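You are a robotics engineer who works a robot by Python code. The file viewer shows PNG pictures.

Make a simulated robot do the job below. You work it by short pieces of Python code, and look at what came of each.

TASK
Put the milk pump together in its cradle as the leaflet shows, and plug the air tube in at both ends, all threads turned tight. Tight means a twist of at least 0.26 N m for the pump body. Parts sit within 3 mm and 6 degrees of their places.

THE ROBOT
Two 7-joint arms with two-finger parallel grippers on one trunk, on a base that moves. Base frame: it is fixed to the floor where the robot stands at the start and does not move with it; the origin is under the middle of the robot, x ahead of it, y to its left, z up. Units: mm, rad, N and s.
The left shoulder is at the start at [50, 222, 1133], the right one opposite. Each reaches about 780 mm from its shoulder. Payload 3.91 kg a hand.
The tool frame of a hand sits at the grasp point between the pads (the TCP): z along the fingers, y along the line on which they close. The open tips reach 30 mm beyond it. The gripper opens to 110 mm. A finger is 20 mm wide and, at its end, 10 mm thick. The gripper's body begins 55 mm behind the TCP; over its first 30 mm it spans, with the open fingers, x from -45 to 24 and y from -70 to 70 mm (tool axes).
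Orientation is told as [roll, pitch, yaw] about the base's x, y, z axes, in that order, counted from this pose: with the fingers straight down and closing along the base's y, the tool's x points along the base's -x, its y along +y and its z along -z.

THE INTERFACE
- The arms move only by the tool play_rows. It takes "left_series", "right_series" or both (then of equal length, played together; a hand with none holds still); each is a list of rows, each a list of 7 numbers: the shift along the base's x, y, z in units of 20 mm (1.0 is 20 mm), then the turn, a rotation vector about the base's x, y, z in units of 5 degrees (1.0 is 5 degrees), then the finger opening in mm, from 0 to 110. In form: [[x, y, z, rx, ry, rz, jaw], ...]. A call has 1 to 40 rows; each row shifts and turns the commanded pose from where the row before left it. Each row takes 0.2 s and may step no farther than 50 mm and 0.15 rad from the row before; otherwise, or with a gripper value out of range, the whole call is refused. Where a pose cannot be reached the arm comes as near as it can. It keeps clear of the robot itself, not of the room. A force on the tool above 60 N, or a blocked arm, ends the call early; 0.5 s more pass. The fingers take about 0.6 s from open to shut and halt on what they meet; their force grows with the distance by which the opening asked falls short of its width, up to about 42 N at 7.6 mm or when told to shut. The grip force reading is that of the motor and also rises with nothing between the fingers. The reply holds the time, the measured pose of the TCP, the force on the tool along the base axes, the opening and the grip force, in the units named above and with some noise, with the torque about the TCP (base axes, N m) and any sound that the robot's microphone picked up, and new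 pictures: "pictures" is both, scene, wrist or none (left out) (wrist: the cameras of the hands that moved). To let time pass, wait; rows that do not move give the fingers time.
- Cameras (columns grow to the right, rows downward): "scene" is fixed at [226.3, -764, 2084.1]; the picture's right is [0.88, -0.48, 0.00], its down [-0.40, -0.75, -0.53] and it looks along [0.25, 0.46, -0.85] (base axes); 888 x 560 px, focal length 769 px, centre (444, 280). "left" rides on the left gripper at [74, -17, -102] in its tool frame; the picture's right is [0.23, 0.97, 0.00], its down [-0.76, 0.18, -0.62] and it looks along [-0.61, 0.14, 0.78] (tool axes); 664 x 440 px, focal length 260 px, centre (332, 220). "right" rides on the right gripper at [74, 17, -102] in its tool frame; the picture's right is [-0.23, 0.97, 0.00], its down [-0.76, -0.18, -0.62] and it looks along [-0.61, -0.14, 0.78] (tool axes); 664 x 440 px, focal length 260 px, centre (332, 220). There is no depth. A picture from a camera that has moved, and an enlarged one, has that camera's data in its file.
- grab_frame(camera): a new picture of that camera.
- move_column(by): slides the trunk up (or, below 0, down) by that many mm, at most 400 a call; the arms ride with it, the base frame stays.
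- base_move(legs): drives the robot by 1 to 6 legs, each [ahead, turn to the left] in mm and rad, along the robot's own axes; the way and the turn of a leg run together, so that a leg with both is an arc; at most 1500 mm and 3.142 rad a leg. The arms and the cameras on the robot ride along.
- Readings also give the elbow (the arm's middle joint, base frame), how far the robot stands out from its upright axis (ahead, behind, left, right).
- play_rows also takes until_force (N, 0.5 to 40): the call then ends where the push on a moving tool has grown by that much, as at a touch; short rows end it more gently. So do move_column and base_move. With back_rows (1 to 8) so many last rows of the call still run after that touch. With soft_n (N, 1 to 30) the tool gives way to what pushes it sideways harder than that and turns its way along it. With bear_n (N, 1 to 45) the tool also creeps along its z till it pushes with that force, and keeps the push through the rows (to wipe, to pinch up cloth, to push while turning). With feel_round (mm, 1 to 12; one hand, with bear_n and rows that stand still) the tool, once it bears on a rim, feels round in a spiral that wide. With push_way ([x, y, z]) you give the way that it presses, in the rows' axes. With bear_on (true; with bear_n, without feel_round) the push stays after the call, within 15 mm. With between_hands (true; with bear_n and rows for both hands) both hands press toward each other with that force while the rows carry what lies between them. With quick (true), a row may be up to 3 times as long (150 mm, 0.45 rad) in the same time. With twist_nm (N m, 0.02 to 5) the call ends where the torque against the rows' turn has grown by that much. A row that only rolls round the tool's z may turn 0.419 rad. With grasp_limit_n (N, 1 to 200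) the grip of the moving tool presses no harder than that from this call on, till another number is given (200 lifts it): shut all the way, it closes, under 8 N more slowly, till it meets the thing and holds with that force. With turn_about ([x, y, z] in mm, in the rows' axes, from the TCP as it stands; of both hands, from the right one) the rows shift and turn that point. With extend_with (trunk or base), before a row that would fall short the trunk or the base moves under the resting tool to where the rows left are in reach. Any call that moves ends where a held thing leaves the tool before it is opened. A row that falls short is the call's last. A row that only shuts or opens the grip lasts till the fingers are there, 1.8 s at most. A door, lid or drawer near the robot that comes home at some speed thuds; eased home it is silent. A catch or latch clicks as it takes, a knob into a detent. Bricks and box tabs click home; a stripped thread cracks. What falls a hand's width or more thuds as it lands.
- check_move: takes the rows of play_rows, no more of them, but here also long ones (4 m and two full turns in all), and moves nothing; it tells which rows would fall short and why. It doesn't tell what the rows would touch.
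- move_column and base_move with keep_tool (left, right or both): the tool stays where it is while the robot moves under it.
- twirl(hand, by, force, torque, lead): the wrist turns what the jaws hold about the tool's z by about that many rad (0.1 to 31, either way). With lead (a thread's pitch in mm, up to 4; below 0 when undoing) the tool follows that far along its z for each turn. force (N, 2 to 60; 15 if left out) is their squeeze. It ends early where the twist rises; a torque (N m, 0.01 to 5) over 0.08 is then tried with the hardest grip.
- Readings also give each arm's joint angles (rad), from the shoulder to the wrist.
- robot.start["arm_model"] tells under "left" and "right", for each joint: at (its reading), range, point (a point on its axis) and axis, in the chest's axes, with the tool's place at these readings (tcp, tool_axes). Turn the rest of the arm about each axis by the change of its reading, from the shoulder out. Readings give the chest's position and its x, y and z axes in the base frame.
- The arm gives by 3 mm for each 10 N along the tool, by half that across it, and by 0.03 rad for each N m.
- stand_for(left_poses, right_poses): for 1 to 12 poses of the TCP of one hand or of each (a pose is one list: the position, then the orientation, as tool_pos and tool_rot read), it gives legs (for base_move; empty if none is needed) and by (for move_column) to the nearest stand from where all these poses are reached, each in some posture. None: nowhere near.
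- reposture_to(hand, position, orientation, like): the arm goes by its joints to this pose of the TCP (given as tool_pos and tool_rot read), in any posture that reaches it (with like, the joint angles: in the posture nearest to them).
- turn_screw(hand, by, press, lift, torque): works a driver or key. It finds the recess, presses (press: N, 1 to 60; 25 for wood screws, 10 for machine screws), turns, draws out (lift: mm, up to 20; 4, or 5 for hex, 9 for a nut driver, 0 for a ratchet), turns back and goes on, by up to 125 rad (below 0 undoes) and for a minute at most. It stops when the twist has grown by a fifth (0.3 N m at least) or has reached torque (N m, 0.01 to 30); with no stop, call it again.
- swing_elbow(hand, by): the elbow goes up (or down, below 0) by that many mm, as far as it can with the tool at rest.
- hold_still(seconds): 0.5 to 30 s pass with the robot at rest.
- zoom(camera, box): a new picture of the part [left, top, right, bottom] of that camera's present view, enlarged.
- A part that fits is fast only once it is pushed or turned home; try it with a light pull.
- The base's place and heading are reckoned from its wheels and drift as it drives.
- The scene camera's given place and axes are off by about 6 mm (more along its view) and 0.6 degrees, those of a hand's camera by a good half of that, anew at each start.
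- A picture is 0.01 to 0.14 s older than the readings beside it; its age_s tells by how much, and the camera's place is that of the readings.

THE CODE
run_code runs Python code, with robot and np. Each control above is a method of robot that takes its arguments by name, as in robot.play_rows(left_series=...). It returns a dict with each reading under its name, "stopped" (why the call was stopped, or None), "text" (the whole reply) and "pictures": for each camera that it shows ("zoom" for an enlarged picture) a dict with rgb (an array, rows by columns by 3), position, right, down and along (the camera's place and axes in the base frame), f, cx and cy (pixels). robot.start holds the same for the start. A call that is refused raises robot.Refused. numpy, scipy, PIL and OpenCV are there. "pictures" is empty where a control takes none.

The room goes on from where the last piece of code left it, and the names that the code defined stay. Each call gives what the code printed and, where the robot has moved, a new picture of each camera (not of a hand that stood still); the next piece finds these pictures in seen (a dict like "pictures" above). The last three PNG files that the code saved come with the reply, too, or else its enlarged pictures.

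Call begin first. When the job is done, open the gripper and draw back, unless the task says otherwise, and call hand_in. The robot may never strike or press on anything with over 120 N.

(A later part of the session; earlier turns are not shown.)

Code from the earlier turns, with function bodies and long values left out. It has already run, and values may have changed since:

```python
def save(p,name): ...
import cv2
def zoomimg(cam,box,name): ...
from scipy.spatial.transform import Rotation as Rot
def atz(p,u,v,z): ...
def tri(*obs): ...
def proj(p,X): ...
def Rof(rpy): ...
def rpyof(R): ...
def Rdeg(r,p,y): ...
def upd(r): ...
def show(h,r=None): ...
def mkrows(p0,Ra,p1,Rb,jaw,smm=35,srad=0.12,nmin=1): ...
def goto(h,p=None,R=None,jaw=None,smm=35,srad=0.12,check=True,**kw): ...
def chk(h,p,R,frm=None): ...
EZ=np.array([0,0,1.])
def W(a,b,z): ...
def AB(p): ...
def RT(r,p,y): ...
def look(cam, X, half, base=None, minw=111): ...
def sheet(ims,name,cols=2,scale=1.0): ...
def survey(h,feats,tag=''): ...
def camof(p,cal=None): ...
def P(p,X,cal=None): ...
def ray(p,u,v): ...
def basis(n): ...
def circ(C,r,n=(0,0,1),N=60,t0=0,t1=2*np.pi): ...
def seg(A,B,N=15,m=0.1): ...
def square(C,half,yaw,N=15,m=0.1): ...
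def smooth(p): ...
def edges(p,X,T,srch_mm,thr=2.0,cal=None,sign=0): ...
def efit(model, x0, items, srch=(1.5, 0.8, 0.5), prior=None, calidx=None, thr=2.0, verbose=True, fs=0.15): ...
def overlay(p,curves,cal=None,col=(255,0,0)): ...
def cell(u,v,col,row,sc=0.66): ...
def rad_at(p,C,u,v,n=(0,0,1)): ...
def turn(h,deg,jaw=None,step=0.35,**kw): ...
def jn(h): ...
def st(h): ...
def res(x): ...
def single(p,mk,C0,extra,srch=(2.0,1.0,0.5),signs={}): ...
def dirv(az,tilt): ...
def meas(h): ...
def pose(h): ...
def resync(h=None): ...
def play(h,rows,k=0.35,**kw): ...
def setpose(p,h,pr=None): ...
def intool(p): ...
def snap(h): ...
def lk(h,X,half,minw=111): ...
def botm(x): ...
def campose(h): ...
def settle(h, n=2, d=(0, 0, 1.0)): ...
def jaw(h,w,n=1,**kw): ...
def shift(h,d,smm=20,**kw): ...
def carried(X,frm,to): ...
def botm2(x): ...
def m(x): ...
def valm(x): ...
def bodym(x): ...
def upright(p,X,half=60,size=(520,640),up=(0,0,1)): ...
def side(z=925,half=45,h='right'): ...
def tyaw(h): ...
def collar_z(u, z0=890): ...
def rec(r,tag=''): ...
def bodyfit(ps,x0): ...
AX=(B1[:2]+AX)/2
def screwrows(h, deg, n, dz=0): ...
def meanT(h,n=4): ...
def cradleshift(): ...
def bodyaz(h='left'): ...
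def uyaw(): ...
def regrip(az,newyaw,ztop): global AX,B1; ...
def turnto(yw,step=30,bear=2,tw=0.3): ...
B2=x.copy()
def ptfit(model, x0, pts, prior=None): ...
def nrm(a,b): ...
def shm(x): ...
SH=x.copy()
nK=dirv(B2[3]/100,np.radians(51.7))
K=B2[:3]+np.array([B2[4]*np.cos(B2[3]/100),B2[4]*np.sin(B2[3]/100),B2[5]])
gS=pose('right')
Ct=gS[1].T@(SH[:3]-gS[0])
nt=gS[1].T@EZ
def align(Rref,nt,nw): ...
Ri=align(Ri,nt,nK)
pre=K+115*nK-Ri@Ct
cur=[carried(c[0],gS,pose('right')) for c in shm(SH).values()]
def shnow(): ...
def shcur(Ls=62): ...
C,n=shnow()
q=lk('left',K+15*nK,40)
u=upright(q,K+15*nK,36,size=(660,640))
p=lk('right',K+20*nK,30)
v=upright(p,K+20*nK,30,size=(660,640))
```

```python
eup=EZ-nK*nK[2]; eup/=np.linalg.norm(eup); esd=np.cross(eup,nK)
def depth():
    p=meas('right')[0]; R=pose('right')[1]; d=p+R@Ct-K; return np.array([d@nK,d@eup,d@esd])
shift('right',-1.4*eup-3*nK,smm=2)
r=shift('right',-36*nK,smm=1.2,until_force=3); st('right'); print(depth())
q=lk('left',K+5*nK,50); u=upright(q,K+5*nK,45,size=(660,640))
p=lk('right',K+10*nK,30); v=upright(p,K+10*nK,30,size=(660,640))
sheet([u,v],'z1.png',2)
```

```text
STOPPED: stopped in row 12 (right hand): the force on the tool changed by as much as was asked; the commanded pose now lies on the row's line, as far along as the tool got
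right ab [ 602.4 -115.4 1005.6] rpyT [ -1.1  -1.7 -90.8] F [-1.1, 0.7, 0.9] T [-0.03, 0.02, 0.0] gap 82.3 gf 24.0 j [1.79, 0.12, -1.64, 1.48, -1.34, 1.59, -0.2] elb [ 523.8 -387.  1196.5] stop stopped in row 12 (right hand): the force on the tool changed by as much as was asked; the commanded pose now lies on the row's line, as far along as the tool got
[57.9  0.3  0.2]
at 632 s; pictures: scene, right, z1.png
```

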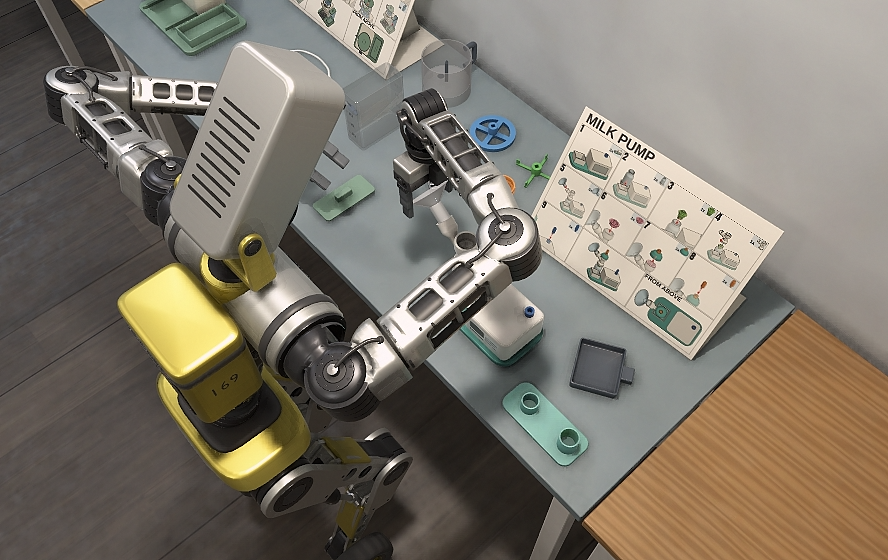

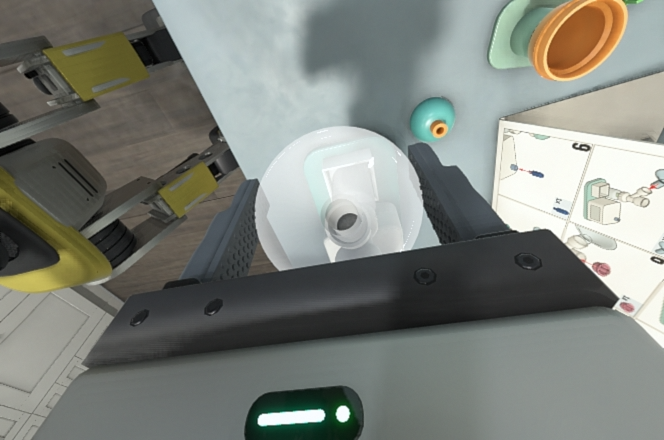

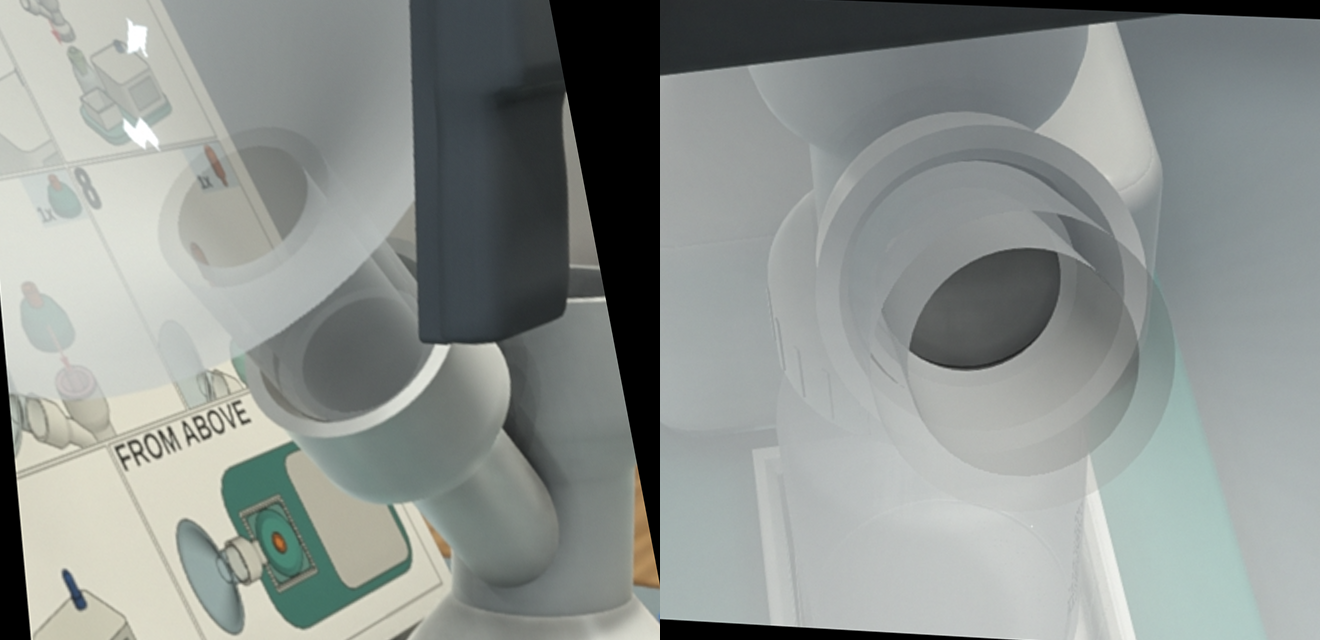

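```python
def meanF(h):
    r=upd(robot.hold_still(seconds=0.5)); return np.array(r[h+'_mean force'])
refL=lk('left',np.r_[AX,925],25)
def lean():
    q=lk('left',np.r_[AX,925],25)
    a=cv2.cvtColor(refL['rgb'],cv2.COLOR_RGB2GRAY).astype(np.float32);b=cv2.cvtColor(q['rgb'],cv2.COLOR_RGB2GRAY).astype(np.float32)
    uv=P(refL,np.r_[AX,905])[0]; msk=np.zeros(a.shape,np.uint8); cv2.circle(msk,(int(uv[0]),int(uv[1])),130,255,-1)
    try: cc,Wm=cv2.findTransformECC(a,b,np.eye(2,3,dtype=np.float32),cv2.MOTION_TRANSLATION,(3,50,1e-4),msk,3)
    except Exception as e: return None
    return np.round(Wm[:,2]*np.linalg.norm(refL['position']-np.r_[AX,905])/refL['f'],2).tolist()
for i in range(5):
    r=shift('right',-1.5*nK,smm=0.75); F0=np.array(r['right_contact_force']); F=meanF('right'); print(depth(),'F0 n',round(F0@nK,1),'F n/up/side',np.array([F@nK,F@eup,F@esd]),'lean',lean())
    if F@nK>6: break
q=lk('left',K+5*nK,50); u=upright(q,K+5*nK,45,size=(660,640))
p=lk('right',K+10*nK,30); v=upright(p,K+10*nK,30,size=(660,640))
sheet([u,v],'z1.png',2)
```

```text
[57.6  0.4  0.5] F0 n 3.0 F n/up/side [3.4 1.  0.5] lean [-0.05, -0.3]
[53.9  1.6  0.7] F0 n 0.7 F n/up/side [ 0.  -0.2  0.4] lean [0.27, 0.07]
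[52.7 -0.2 -0.1] F0 n -0.1 F n/up/side [0.2 0.1 0.3] lean [0.22, 0.17]
[51.2  0.  -0.5] F0 n -0.5 F n/up/side [ 0.1 -0.4 -0. ] lean [0.24, 0.15]
[49.7  0.7  1.7] F0 n -0.0 F n/up/side [ 0.3 -0.1 -0.3] lean [0.16, -0.44]
at 637 s; pictures: scene, right, z1.png
```

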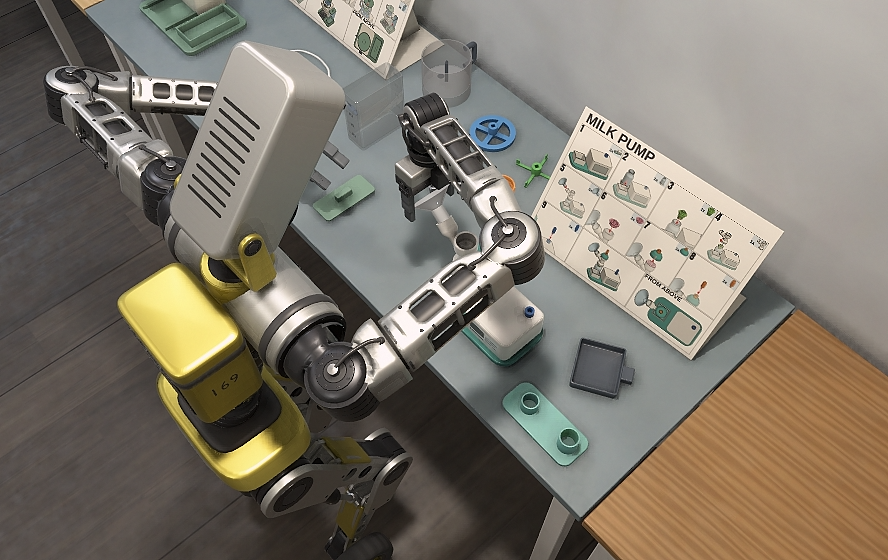

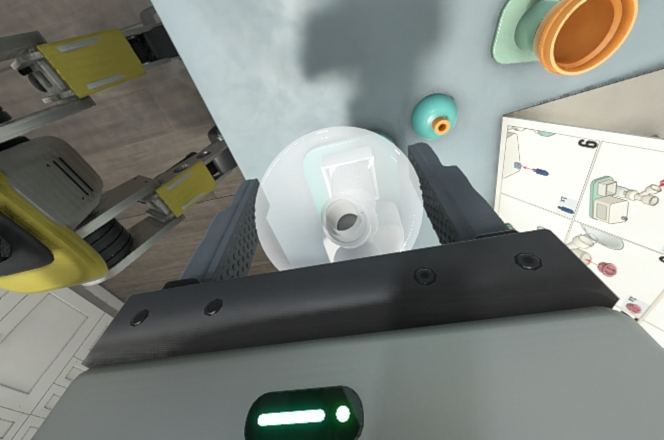

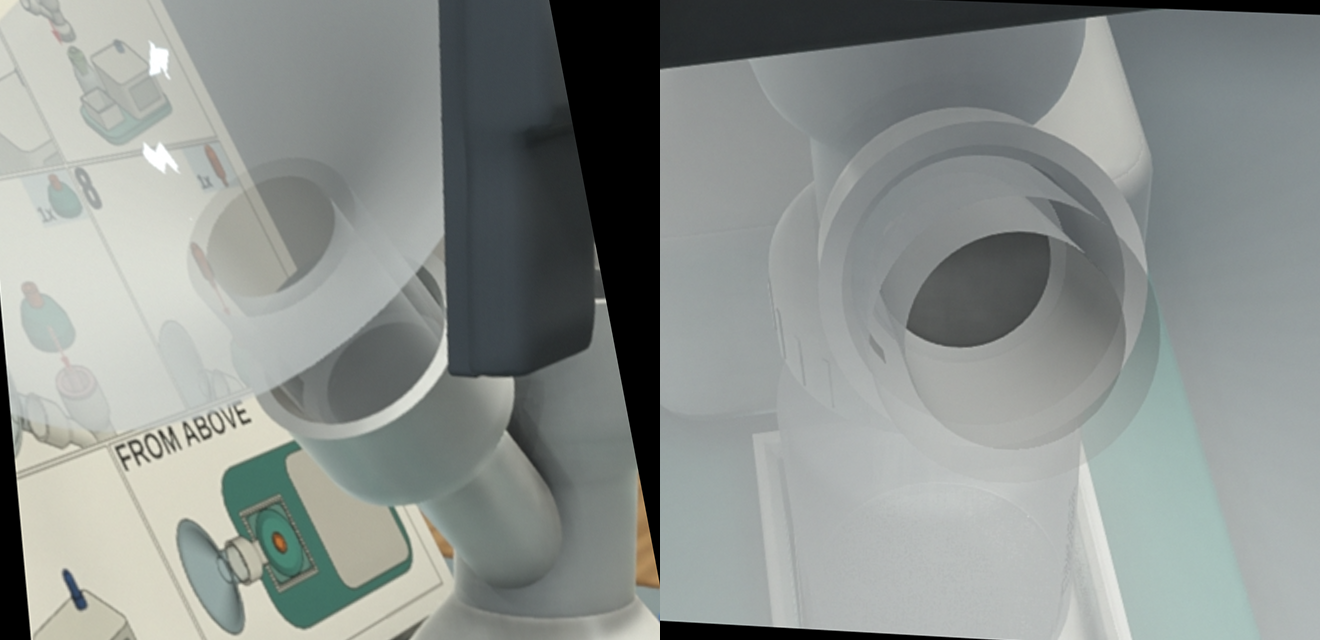

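```python
def notes(r):
    return [l for l in r['text'].split('\n') if not l.startswith(('left_','right_','clock','trunk','robot x','stands','chest','left joints','right joints'))]
for i in range(16):
    r=shift('right',-1.5*nK,smm=0.75); F0=np.array(r['right_contact_force']); F=meanF('right'); print(depth(),'F0 n',round(F0@nK,1),'F n/up/side',np.array([F@nK,F@eup,F@esd]),'lean',lean(),notes(r))
    if F@nK>6: break
q=lk('left',K+5*nK,50); u=upright(q,K+5*nK,45,size=(660,640))
p=lk('right',K+10*nK,30); v=upright(p,K+10*nK,30,size=(660,640))
sheet([u,v],'z1.png',2)
```

```text
['heard: snap']
[48.3 -0.4  0.1] F0 n 0.5 F n/up/side [ 0.1 -0.5  1.1] lean [0.39, 0.1] ['heard: snap']
[47.5 -0.1  0.8] F0 n 3.4 F n/up/side [3.6 0.6 1.3] lean [0.2, -0.11] []
[47.2  1.3  1.7] F0 n 5.8 F n/up/side [5.9 1.4 1.4] lean [0.13, -0.18] []
[46.1  1.5  1.8] F0 n 7.6 F n/up/side [9.1 3.1 1.2] lean [0.11, -0.36] []
at 642 s; pictures: scene, right, z1.png
```

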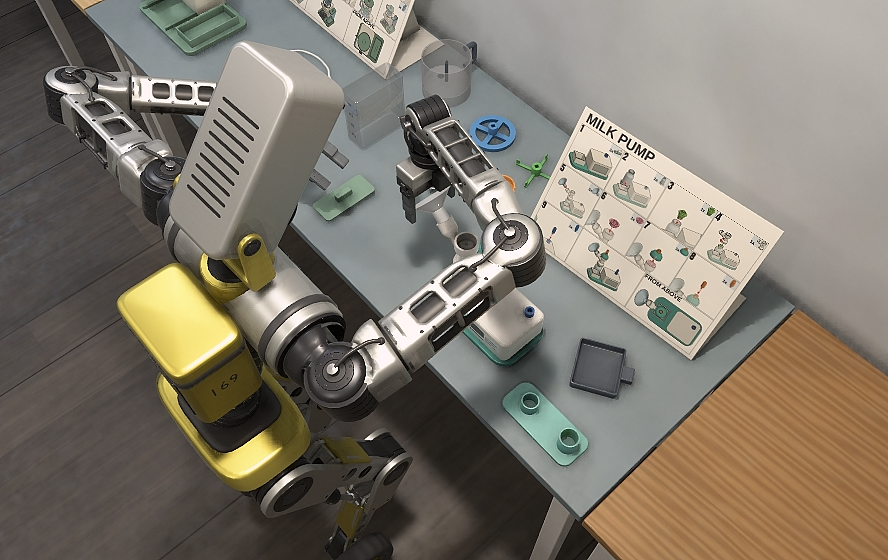

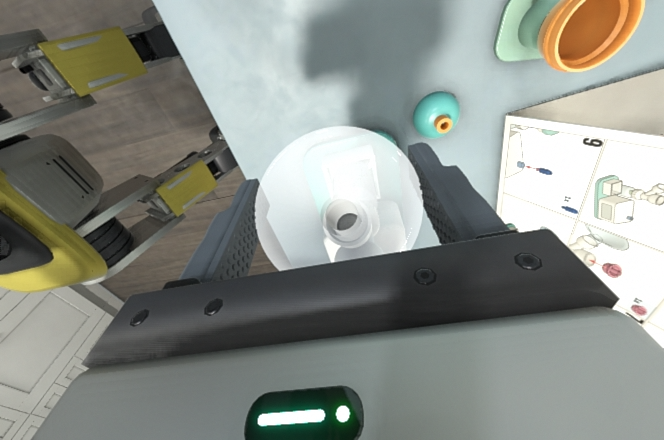

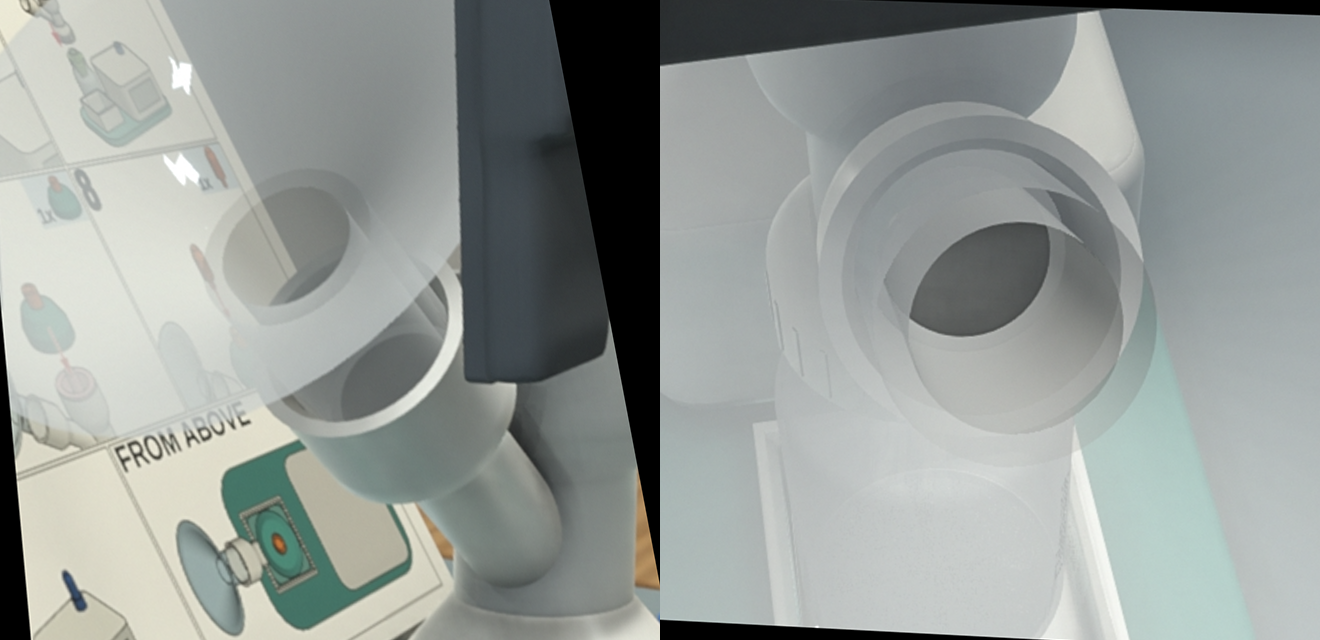

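```python
for i in range(5):
    r=shift('right',1.3*nK,smm=0.7); F=meanF('right'); print(depth(),'F n/up/side',np.array([F@nK,F@eup,F@esd]),'lean',lean(),notes(r))
    if F@nK<-1.5: break
```

```text
[48.   0.2  0.6] F n/up/side [6.1 2.3 1.2] lean [0.37, -0.1] []
[48.1 -0.1  0.5] F n/up/side [4.  1.3 1.6] lean [0.39, -0.01] []
[48.1 -0.   0.5] F n/up/side [3.  0.7 1.7] lean [0.37, -0.07] []
[49.1  0.5  1.4] F n/up/side [-0.4 -0.2  1. ] lean [0.53, 0.24] []
[47.6 -1.3  0.2] F n/up/side [-2.  -0.8  1.6] lean [0.03, 0.36] []
at 647 s; pictures: scene, 1099_zoom.png, 1102_zoom.png, 1105_zoom.png
```

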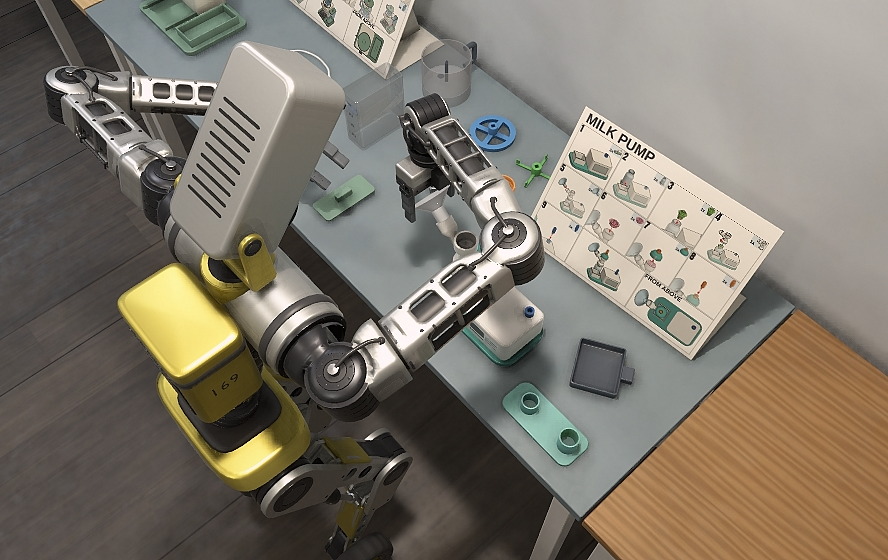

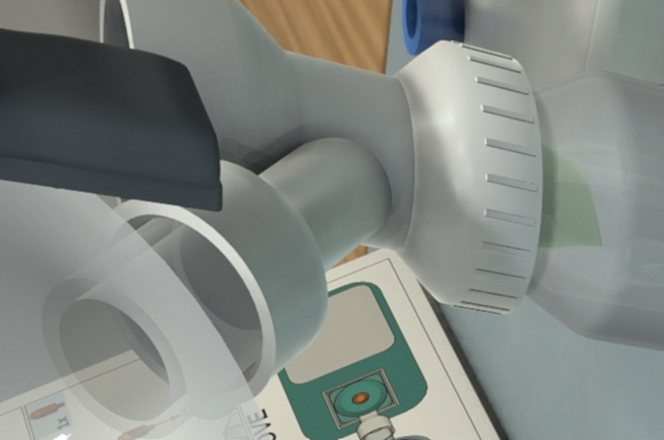

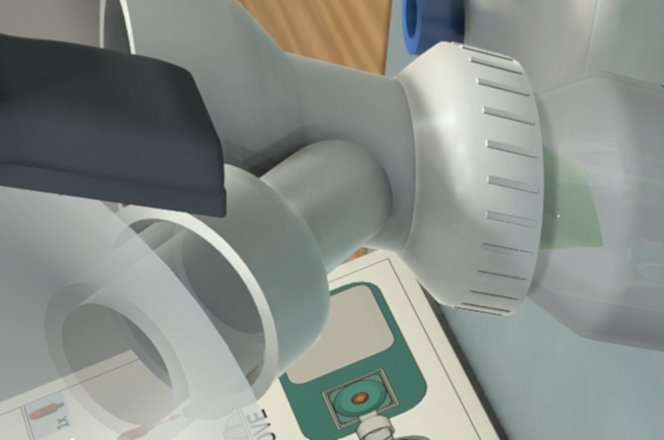

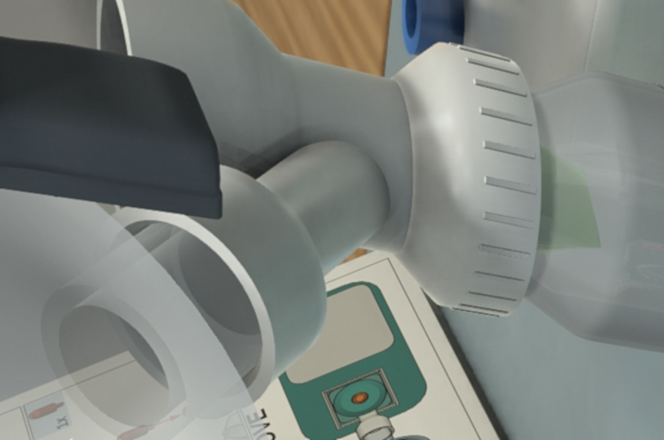

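```python
shift('right',-1.3*nK,smm=0.7); jaw('right',110,4); resync('right')
shift('right',[0,0,60],smm=10,until_force=4); st('right')
q=lk('left',K+15*nK,70); u=upright(q,K+15*nK,65,size=(660,640)); save(u,'z1.png')
shift('right',[0,0,70]); goto('right',W(500,-380,1140),RT(0,0,-60)); st('right')
goto('left',W(520,130,1020),RT(-20,0,10)); goto('left',W(500,130,1140),RT(0,0,0)); st('left')
r=upd(robot.base_move(legs=[[0,-0.5],[-105,0],[0,1.0],[105,0],[0,-0.5]])); resync(); print(r['text']); print(AB(r['chest position']))
```

```text
right ab [ 602.  -123.1 1058.6] rpyT [ -1.2  -1.9 -90.9] F [0.4, 0.2, -0.3] T [0.0, -0.01, 0.0] gap 109.5 gf 0.1 j [1.87, 0.13, -1.57, 1.44, -1.27, 1.69, -0.23] elb [ 517.2 -389.5 1222.6] stop None
right ab [ 499.4 -380.2 1139.8] rpyT [  0.1   0.  -59.9] F [0.3, 0.0, -0.5] T [-0.03, 0.0, 0.01] gap 109.5 gf 0.1 j [2.12, 1.04, -1.46, 2.08, -1.02, 1.92, -0.94] elb [ 376.4 -616.3 1220.5] stop None
left ab [ 500.   130.  1140.7] rpyT [ 0. -0.  0.] F [0.5, 0.2, 0.3] T [-0.02, -0.02, -0.02] gap 100.0 gf 0.1 j [2.04, 1.17, -1.37, 2.06, -1.08, 2.02, -2.12] elb [ 351.5  339.1 1195.4] stop None
clock: 665.8
left_tool_pos: [436.1, 338.2, 1140.8]
left_tool_rot: [-0.001, 0.002, 0.224]
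left_contact_force: [-0.8, -0.2, -0.1]
left_wrist_torque: [-0.02, -0.01, -0.01]
left_finger_gap: 100.0
left_grasp_force: 0.0
left_joint angles: [2.026, 1.168, -1.365, 2.054, -1.082, 2.018, -2.126]
left_elbow: [243.2, 509.1, 1197.9]
right_tool_pos: [550.5, -160.3, 1139.9]
right_tool_rot: [0.004, 0.002, -0.815]
right_contact_force: [-0.1, -0.4, -0.1]
right_wrist_torque: [0.01, 0.0, -0.03]
right_finger_gap: 109.5
right_grasp_force: 0.1
right_joint angles: [2.119, 1.042, -1.471, 2.084, -1.025, 1.909, -0.944]
right_elbow: [480.5, -421.6, 1223.8]
trunk travel left (down, up): [-377.0, 106.0]
robot x, y, heading: [189.3, -7.6, 0.231]
stands out: [382.0, 293.0, 554.0, 531.0]
chest position: [189.2, -6.9, 1134.8]
chest axes: [[0.974, 0.2265, 0.0], [-0.2265, 0.974, -0.0002], [0.0, 0.0002, 1.0]]
[ 182.6  -49.9 1134.8]
at 666 s; pictures: scene, right, left, z1.png
```

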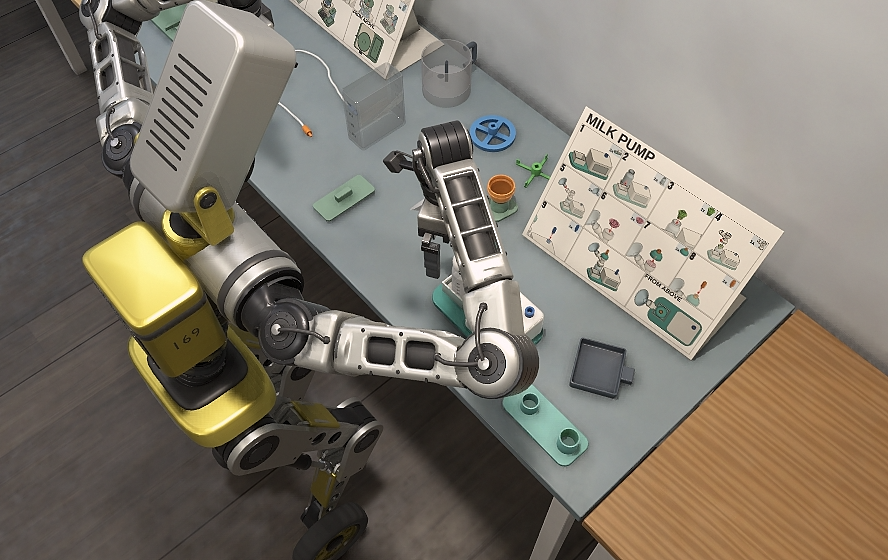

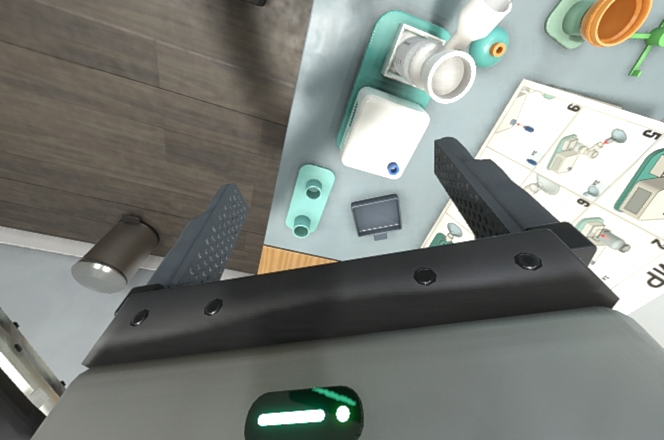

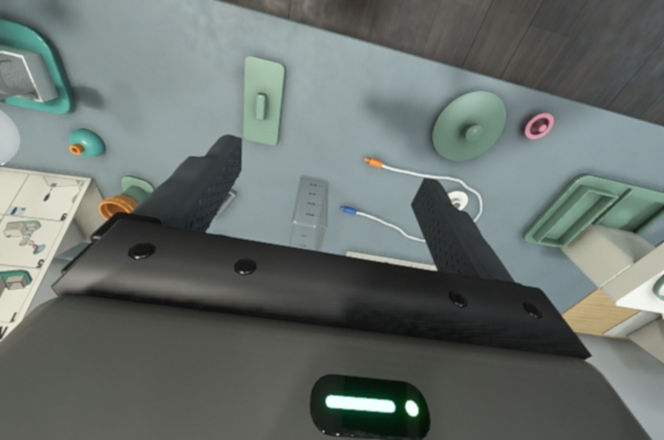

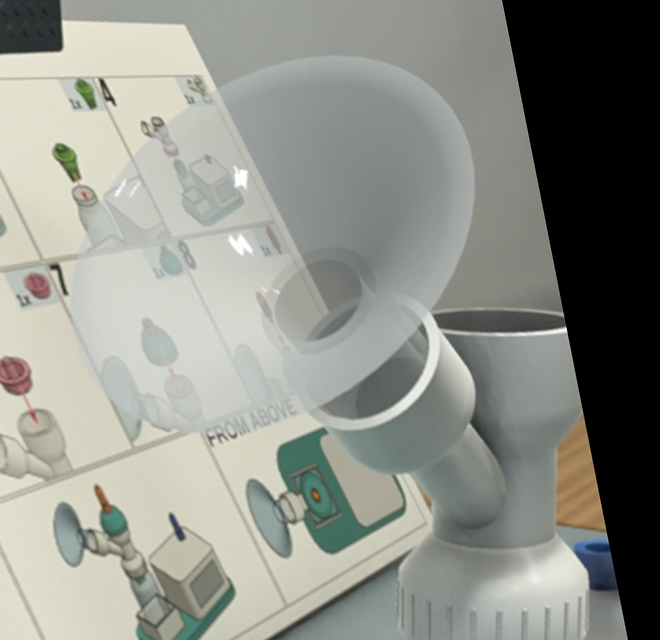

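```python
Lc=snap('left')
for nm,(u,v,z) in dict(pink=(539,126,792),lid=(472,131,800),orange=(372,161,782),blue=(349,210,782),disc=(459,200,785),loop=(482,205,780),gbase=(527,240,790),gbase2=(583,176,790),tank=(314,176,776)).items(): print(nm,AB(atz(Lc,u,v,z)))
MB=atz(Lc,539,126,792)
goto('left',W(520,400,1050),RT(0,0,30)); st('left')
vv=[]
for (da,db,z,rr) in [(0,-20,900,(0,0,60)),(0,0,890,(0,0,130)),(0,-10,890,(0,0,10)),(0,-60,870,(0,-30,90))]:
    goto('left',np.r_[MB[:2],z]+W(da,db,0),RT(*rr),jaw=100,srad=0.14); settle('left',2); st('left'); vv.append(lk('left',MB,30))
sheet(vv,'z1.png'); VM=vv
```

```text
pink [499.7 592.4 792. ]
lid [531.2 480.2 800. ]
orange [629.5 335.9 782. ]
blue [751.1 323.1 782. ]
disc [672.2 541.9 785. ]
loop [675.5 600.7 780. ]
gbase [736.5 752.3 790. ]
gbase2 [564.8 745.3 790. ]
tank [689.2 233.7 776. ]
left ab [ 520.5  399.8 1049.6] rpyT [-0.  0. 30.] F [-0.2, -0.3, 0.5] T [0.01, -0.04, 0.0] gap 100.0 gf 0.0 j [1.8, 1.56, -1.44, 1.87, -1.46, 1.9, -2.28] elb [ 258.2  468.3 1142.1] stop None
left ab [499.3 571.  900.1] rpyT [ 0.2 -0.3 59.8] F [0.3, 0.7, -0.5] T [0.0, 0.04, 0.01] gap 100.0 gf 0.1 j [1.52, 1.65, -1.66, 1.36, -1.54, 1.44, -2.38] elb [ 231.7  469.9 1131.1] stop None
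left ab [499.7 592.6 889.7] rpyT [ -0.    0.4 130.1] F [-0.5, 0.0, -0.4] T [0.02, 0.01, 0.02] gap 100.0 gf 0.1 j [1.42, 1.61, -1.61, 1.23, -1.5, 1.4, -1.25] elb [ 242.   468.8 1129.5] stop None
left ab [500.9 580.9 889.7] rpyT [-0.  -0.2 26.4] F [0.0, 0.4, -0.7] T [0.02, 0.0, -0.02] gap 100.0 gf 0.1 j [1.54, 1.63, -1.68, 1.3, -1.53, 1.43, -3.01] elb [ 236.5  470.4 1116. ] stop None
left ab [499.6 531.8 870.2] rpyT [  0.4 -30.   89.6] F [0.1, 0.4, 0.7] T [-0.05, -0.02, 0.01] gap 100.0 gf 0.2 j [1.47, 1.66, -1.79, 1.84, -2.17, 1.4, -1.25] elb [ 229.7  469.6 1126.1] stop None
at 684 s; pictures: scene, left, z1.png
```

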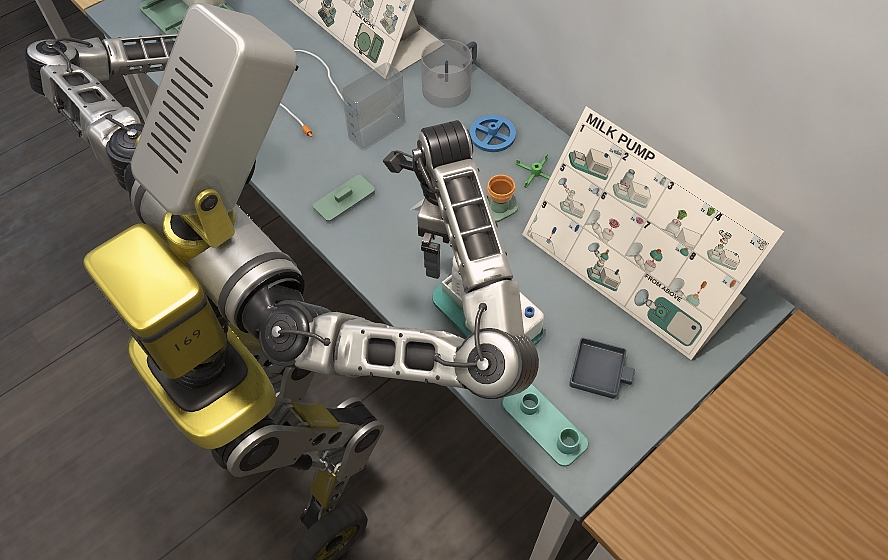

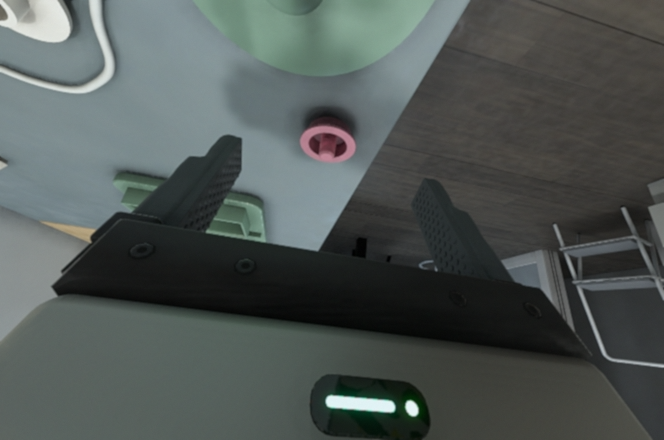

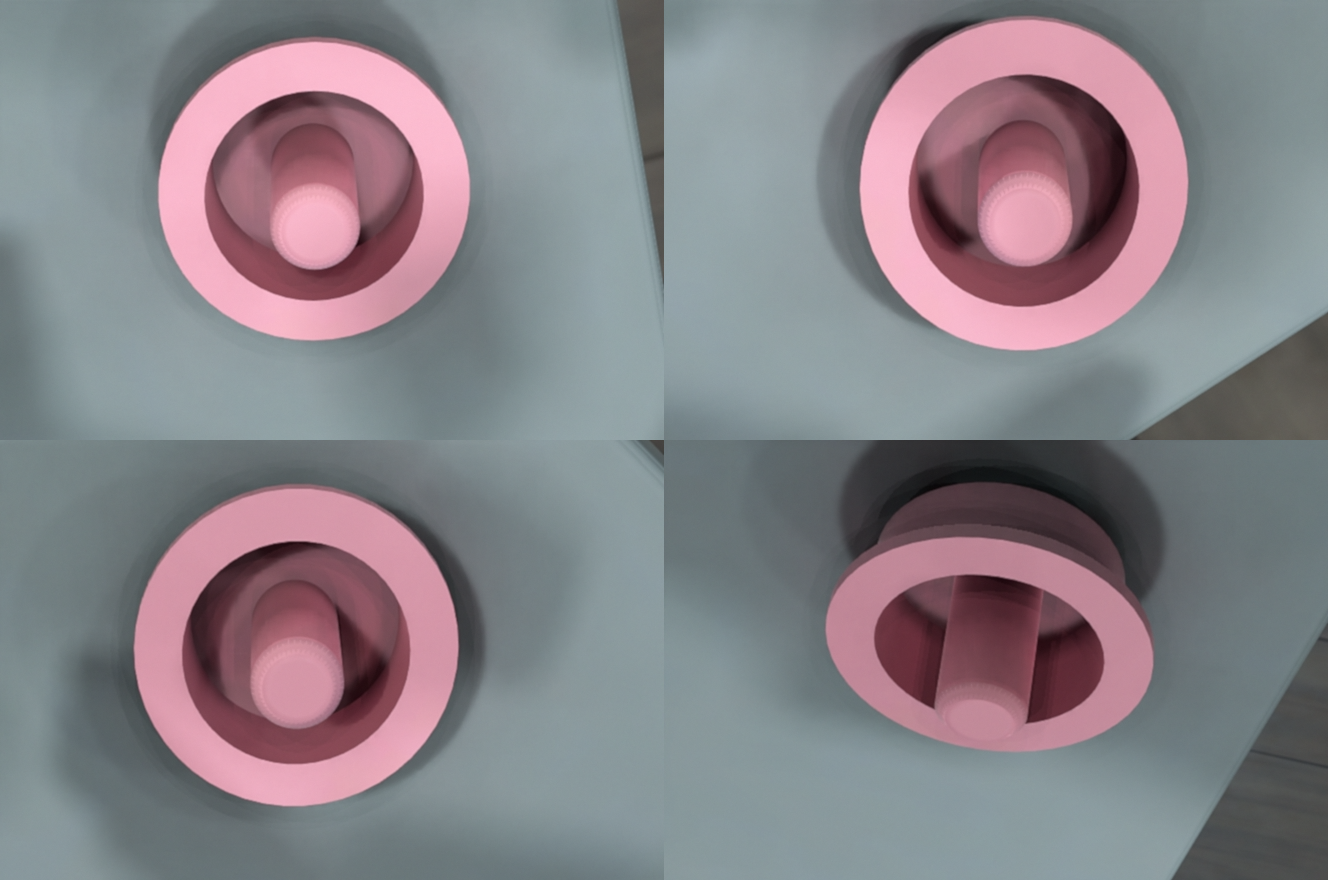

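```python
def memm(x): return {'o':circ(x[:3],x[3]),'i':circ(x[:3],x[4]),'s':circ([x[0],x[1],x[2]+x[5]],x[6])}
cl={'o':{0:[(159,190),(470,190),(314,42),(314,340)],1:[(860,185),(1188,185),(1024,20),(1024,350)],2:[(134,650),(458,648),(296,489),(296,806)],3:[(826,628),(1153,662),(980,537),(1010,751)]},
'i':{0:[(205,195),(423,195),(314,91),(314,300)],1:[(909,190),(1139,190),(1024,75),(1024,306)],2:[(183,653),(410,652),(296,541),(296,764)],3:[(875,638),(1104,662),(985,575)]},
's':{0:[(314,269),(270,228),(359,228)],1:[(1025,266),(978,222),(1072,222)],2:[(297,728),(250,685),(344,685)],3:[(985,739)]}}
pts=[(VM[i],nm,u-664*(i%2),v-440*(i//2)) for nm,dd in cl.items() for i,l in dd.items() for u,v in l]
x=ptfit(memm,[*MB,22,15,9,6],pts); print(AB(x[:3]),x[3:]); MEM=x.copy()
goto('left',np.r_[MEM[:2],870],RT(0,0,90),jaw=22,smm=15); goto('left',np.r_[MEM[:2],842],RT(0,0,90),smm=10); settle('left',3); 
goto('left',np.r_[MEM[:2],838],RT(0,0,90)); st('left')
p1=lk('left',MEM[:3],30)
sheet([overlay(p1,memm(MEM).values())],'z1.png',1)
```

```text
ptfit rms 0.28
[501.2 587.1 795.7] [21.5 15.1  8.9  6.1]
left ab [501.3 587.1 838.2] rpyT [ 0.1 -0.1 90. ] F [-0.5, 0.9, -0.5] T [-0.01, -0.01, 0.02] gap 21.9 gf 0.0 j [1.42, 1.56, -1.79, 1.2, -1.44, 1.23, -1.95] elb [ 258.5  467.3 1123.7] stop None
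at 689 s; pictures: scene, left, z1.png
```

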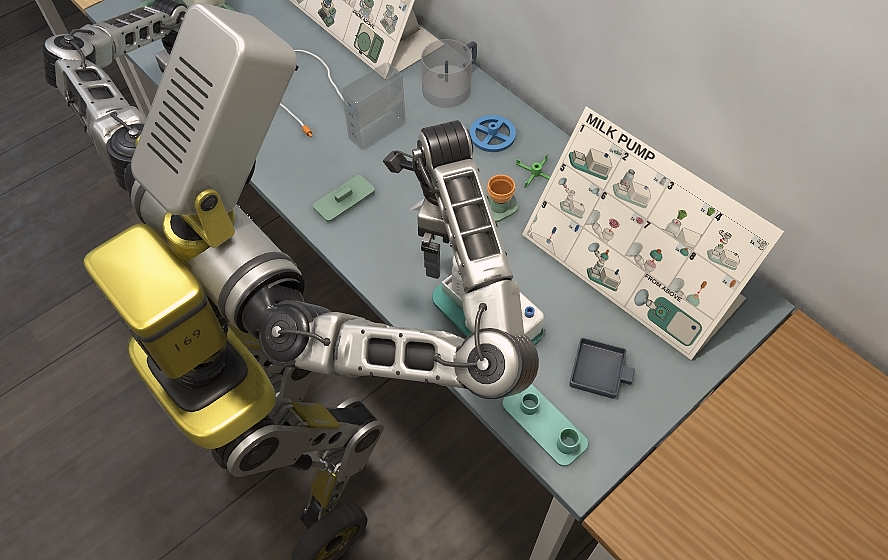

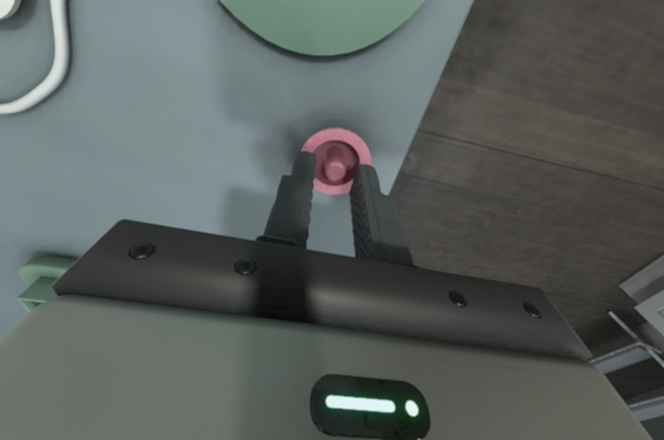

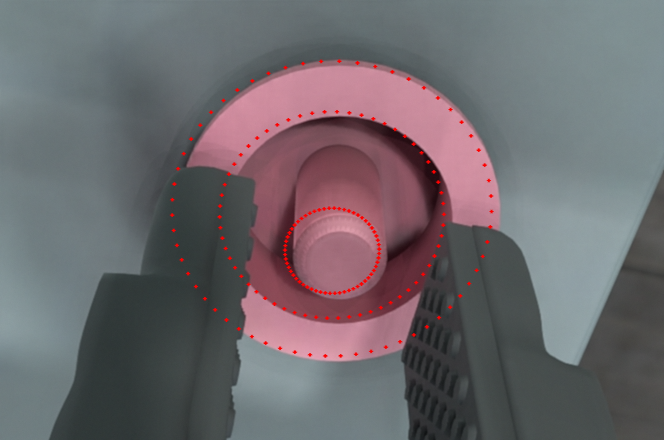

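```python
x=efit(lambda x:memm(np.r_[x,MEM[2:]]),MEM[:2],[(p1,'o',1),(p1,'i',-1)],(1.5,1,0.6),fs=0.2); print(AB(np.r_[x,0]))
goto('left',np.r_[x,835],RT(0,0,90))
r=shift('left',[0,0,-14],smm=1,until_force=2); st('left')
zt=pose('left')[0][2]
shift('left',[0,0,0.5]); jaw('left',0,8,grasp_limit_n=25); st('left'); gM=pose('left')
pa=lk('left',MEM[:3],30)
shift('left',[0,0,12],smm=2); st('left'); pb_=lk('left',MEM[:3]+[0,0,12],30)
sheet([overlay(pa,memm(MEM).values()),overlay(pb_,[carried(c[0],gM,pose('left')) for c in memm(MEM).values()])],'z1.png')
```

```text
efit n/med mm [(41, 0.18), (49, 0.13)]
[500.  587.4   0. ]
STOPPED: stopped in row 11 (left hand): the force on the tool changed by as much as was asked; the commanded pose now lies on the row's line, as far along as the tool got
left ab [501.  588.7 825.6] rpyT [ 0.3 -0.2 89.9] F [0.4, 0.3, 0.6] T [-0.04, 0.03, 0.03] gap 21.9 gf 0.2 j [1.4, 1.55, -1.8, 1.19, -1.42, 1.19, -1.95] elb [ 258.3  470.6 1119.8] stop stopped in row 11 (left hand): the force on the tool changed by as much as was asked; the commanded pose now lies on the row's line, as far along as the tool got
left ab [501.  588.7 825.9] rpyT [ 0.3 -0.2 89.9] F [-0.9, -0.1, 0.4] T [0.02, -0.05, -0.03] gap 10.7 gf 22.4 j [1.39, 1.55, -1.8, 1.19, -1.42, 1.19, -1.96] elb [ 258.3  470.6 1119.8] stop None
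left ab [500.9 588.5 837.9] rpyT [ 0.3 -0.2 89.9] F [0.4, -0.2, -0.4] T [0.0, 0.03, 0.02] gap 10.7 gf 22.1 j [1.41, 1.56, -1.78, 1.21, -1.44, 1.23, -1.95] elb [ 259.   468.8 1120.1] stop None
at 696 s; pictures: scene, left, z1.png
```

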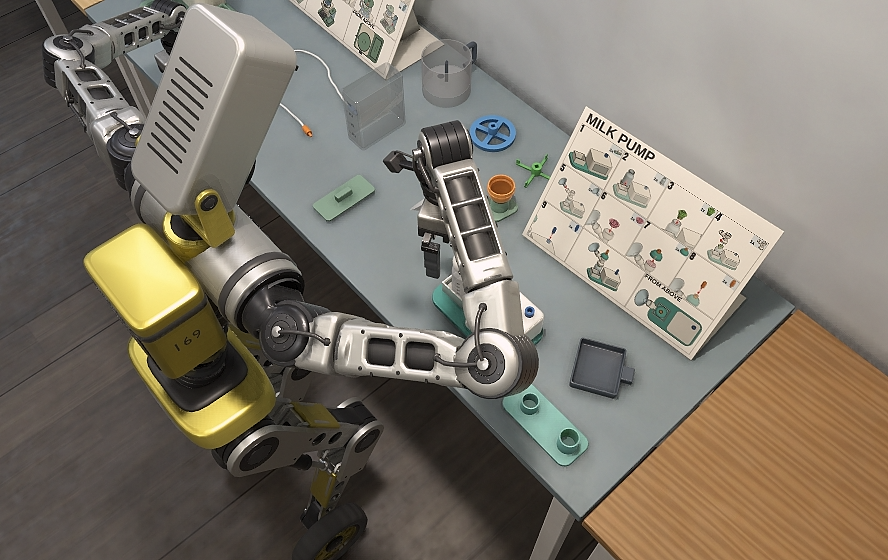

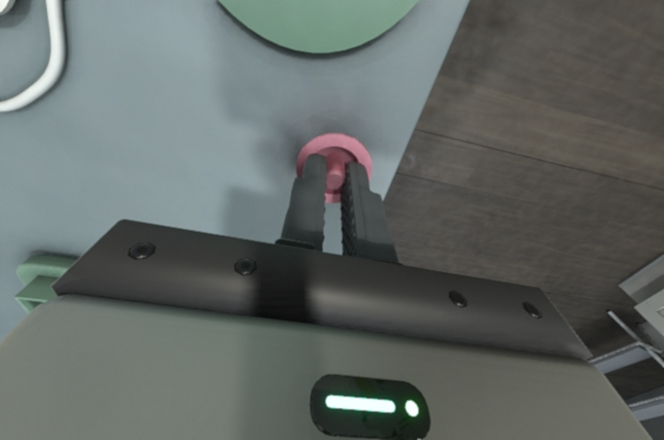

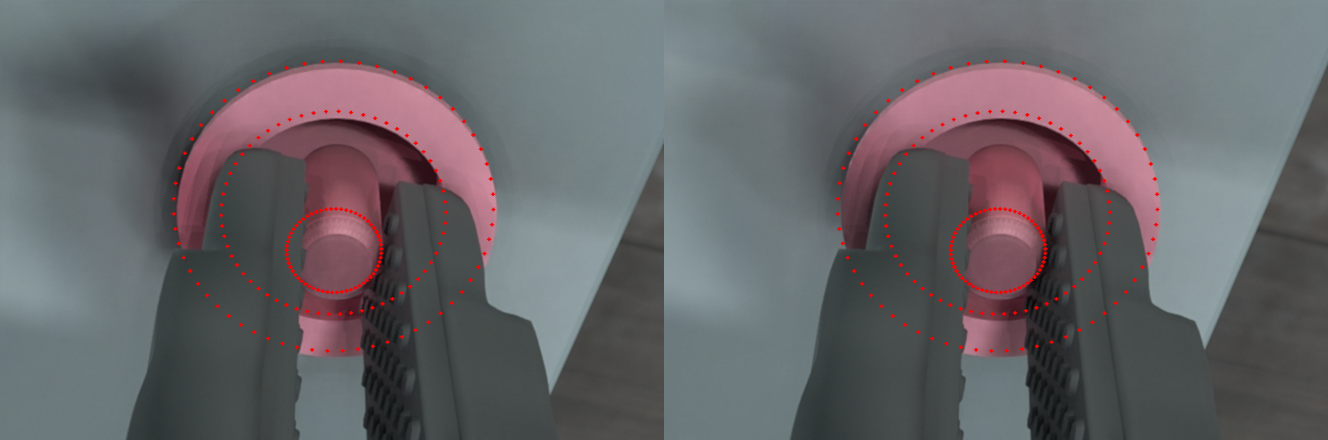

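```python
pt=intool(pb_)
def mt(x): return {'o':circ(x[:3],21.5,(0,0,-1)),'i':circ(x[:3],15.1,(0,0,-1))}
x=efit(mt,[-0.5,0,30.3],[(pt,'o',1),(pt,'i',-1)],(1.5,1,0.6),fs=0.2,prior=lambda x:np.array([(x[2]-30.4)*2])); print(x); Mt=x.copy()
shift('left',[0,0,150],smm=25); goto('left',W(500,350,1100),RT(0,0,60),smm=30); st('left')
goto('right',W(560,-480,1100),RT(0,0,-40)); goto('right',W(620,-400,1010),RT(60,0,-20),jaw=80); settle('right',2); st('right')
goto('left',W(560,-100,1100),RT(0,0,40),smm=30); goto('left',W(599,-222,1100),RT(0,0,20),smm=20); st('left')
CUP=B2[:3].copy(); vv=[]
for (da,db,z,yw) in[(0,-20,1085,0),(0,-10,1060,90)]:
    goto('left',np.r_[CUP[:2],z]+W(da,db,0),RT(0,0,yw),smm=15); settle('left',2); st('left'); vv.append(lk('left',CUP,40))
vv.append(lk('right',CUP,40))
sheet([overlay(p,[circ(CUP,22.4),circ(CUP,18.6)]) for p in vv],'z1.png')
```

```text
efit n/med mm [(36, 0.18), (30, 0.14)]
[ 1.2  0.1 29.7]
left ab [ 500.1  349.6 1100. ] rpyT [-0.  -0.  60.1] F [-0.4, 0.0, 0.6] T [0.03, 0.0, 0.05] gap 10.7 gf 22.1 j [0.21, 2.06, 0.02, 1.97, -1.04, 1.61, -1.73] elb [ 226.5  436.3 1270.6] stop None
right ab [ 620.5 -399.2 1010.6] rpyT [ 59.7   0.1 -20.3] F [0.9, -0.8, -0.2] T [0.01, 0.04, -0.01] gap 79.4 gf 0.0 j [1.57, 1.49, -1.63, 1.61, -0.56, 1.13, -2.95] elb [ 275.  -568.2 1125.2] stop None
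left ab [ 543.7   42.1 1099.6] rpyT [-0.4  0.3 46.9] F [0.2, -1.1, 1.0] T [-0.03, 0.04, 0.02] gap 10.7 gf 22.5 j [-1.06, 2.56, 1.53, 1.91, -1.09, 1.65, -0.98] elb [ 459.9  317.1 1257.1] stop None
left ab [ 544.1   41.1 1101. ] rpyT [-0.4  0.2 46.9] F [0.3, -0.4, -0.9] T [-0.01, 0.0, 0.0] gap 10.7 gf 22.1 j [-1.06, 2.56, 1.53, 1.9, -1.09, 1.65, -0.98] elb [ 460.3  319.4 1257.2] stop None
left ab [ 543.8   41.1 1101.2] rpyT [-0.9  0.2 46.9] F [-0.5, -0.4, -0.3] T [-0.02, -0.01, 0.02] gap 10.7 gf 21.4 j [-1.03, 2.56, 1.51, 1.91, -1.08, 1.63, -0.99] elb [ 456.6  320.5 1257.8] stop None
at 714 s; pictures: scene, right, left, z1.png
```

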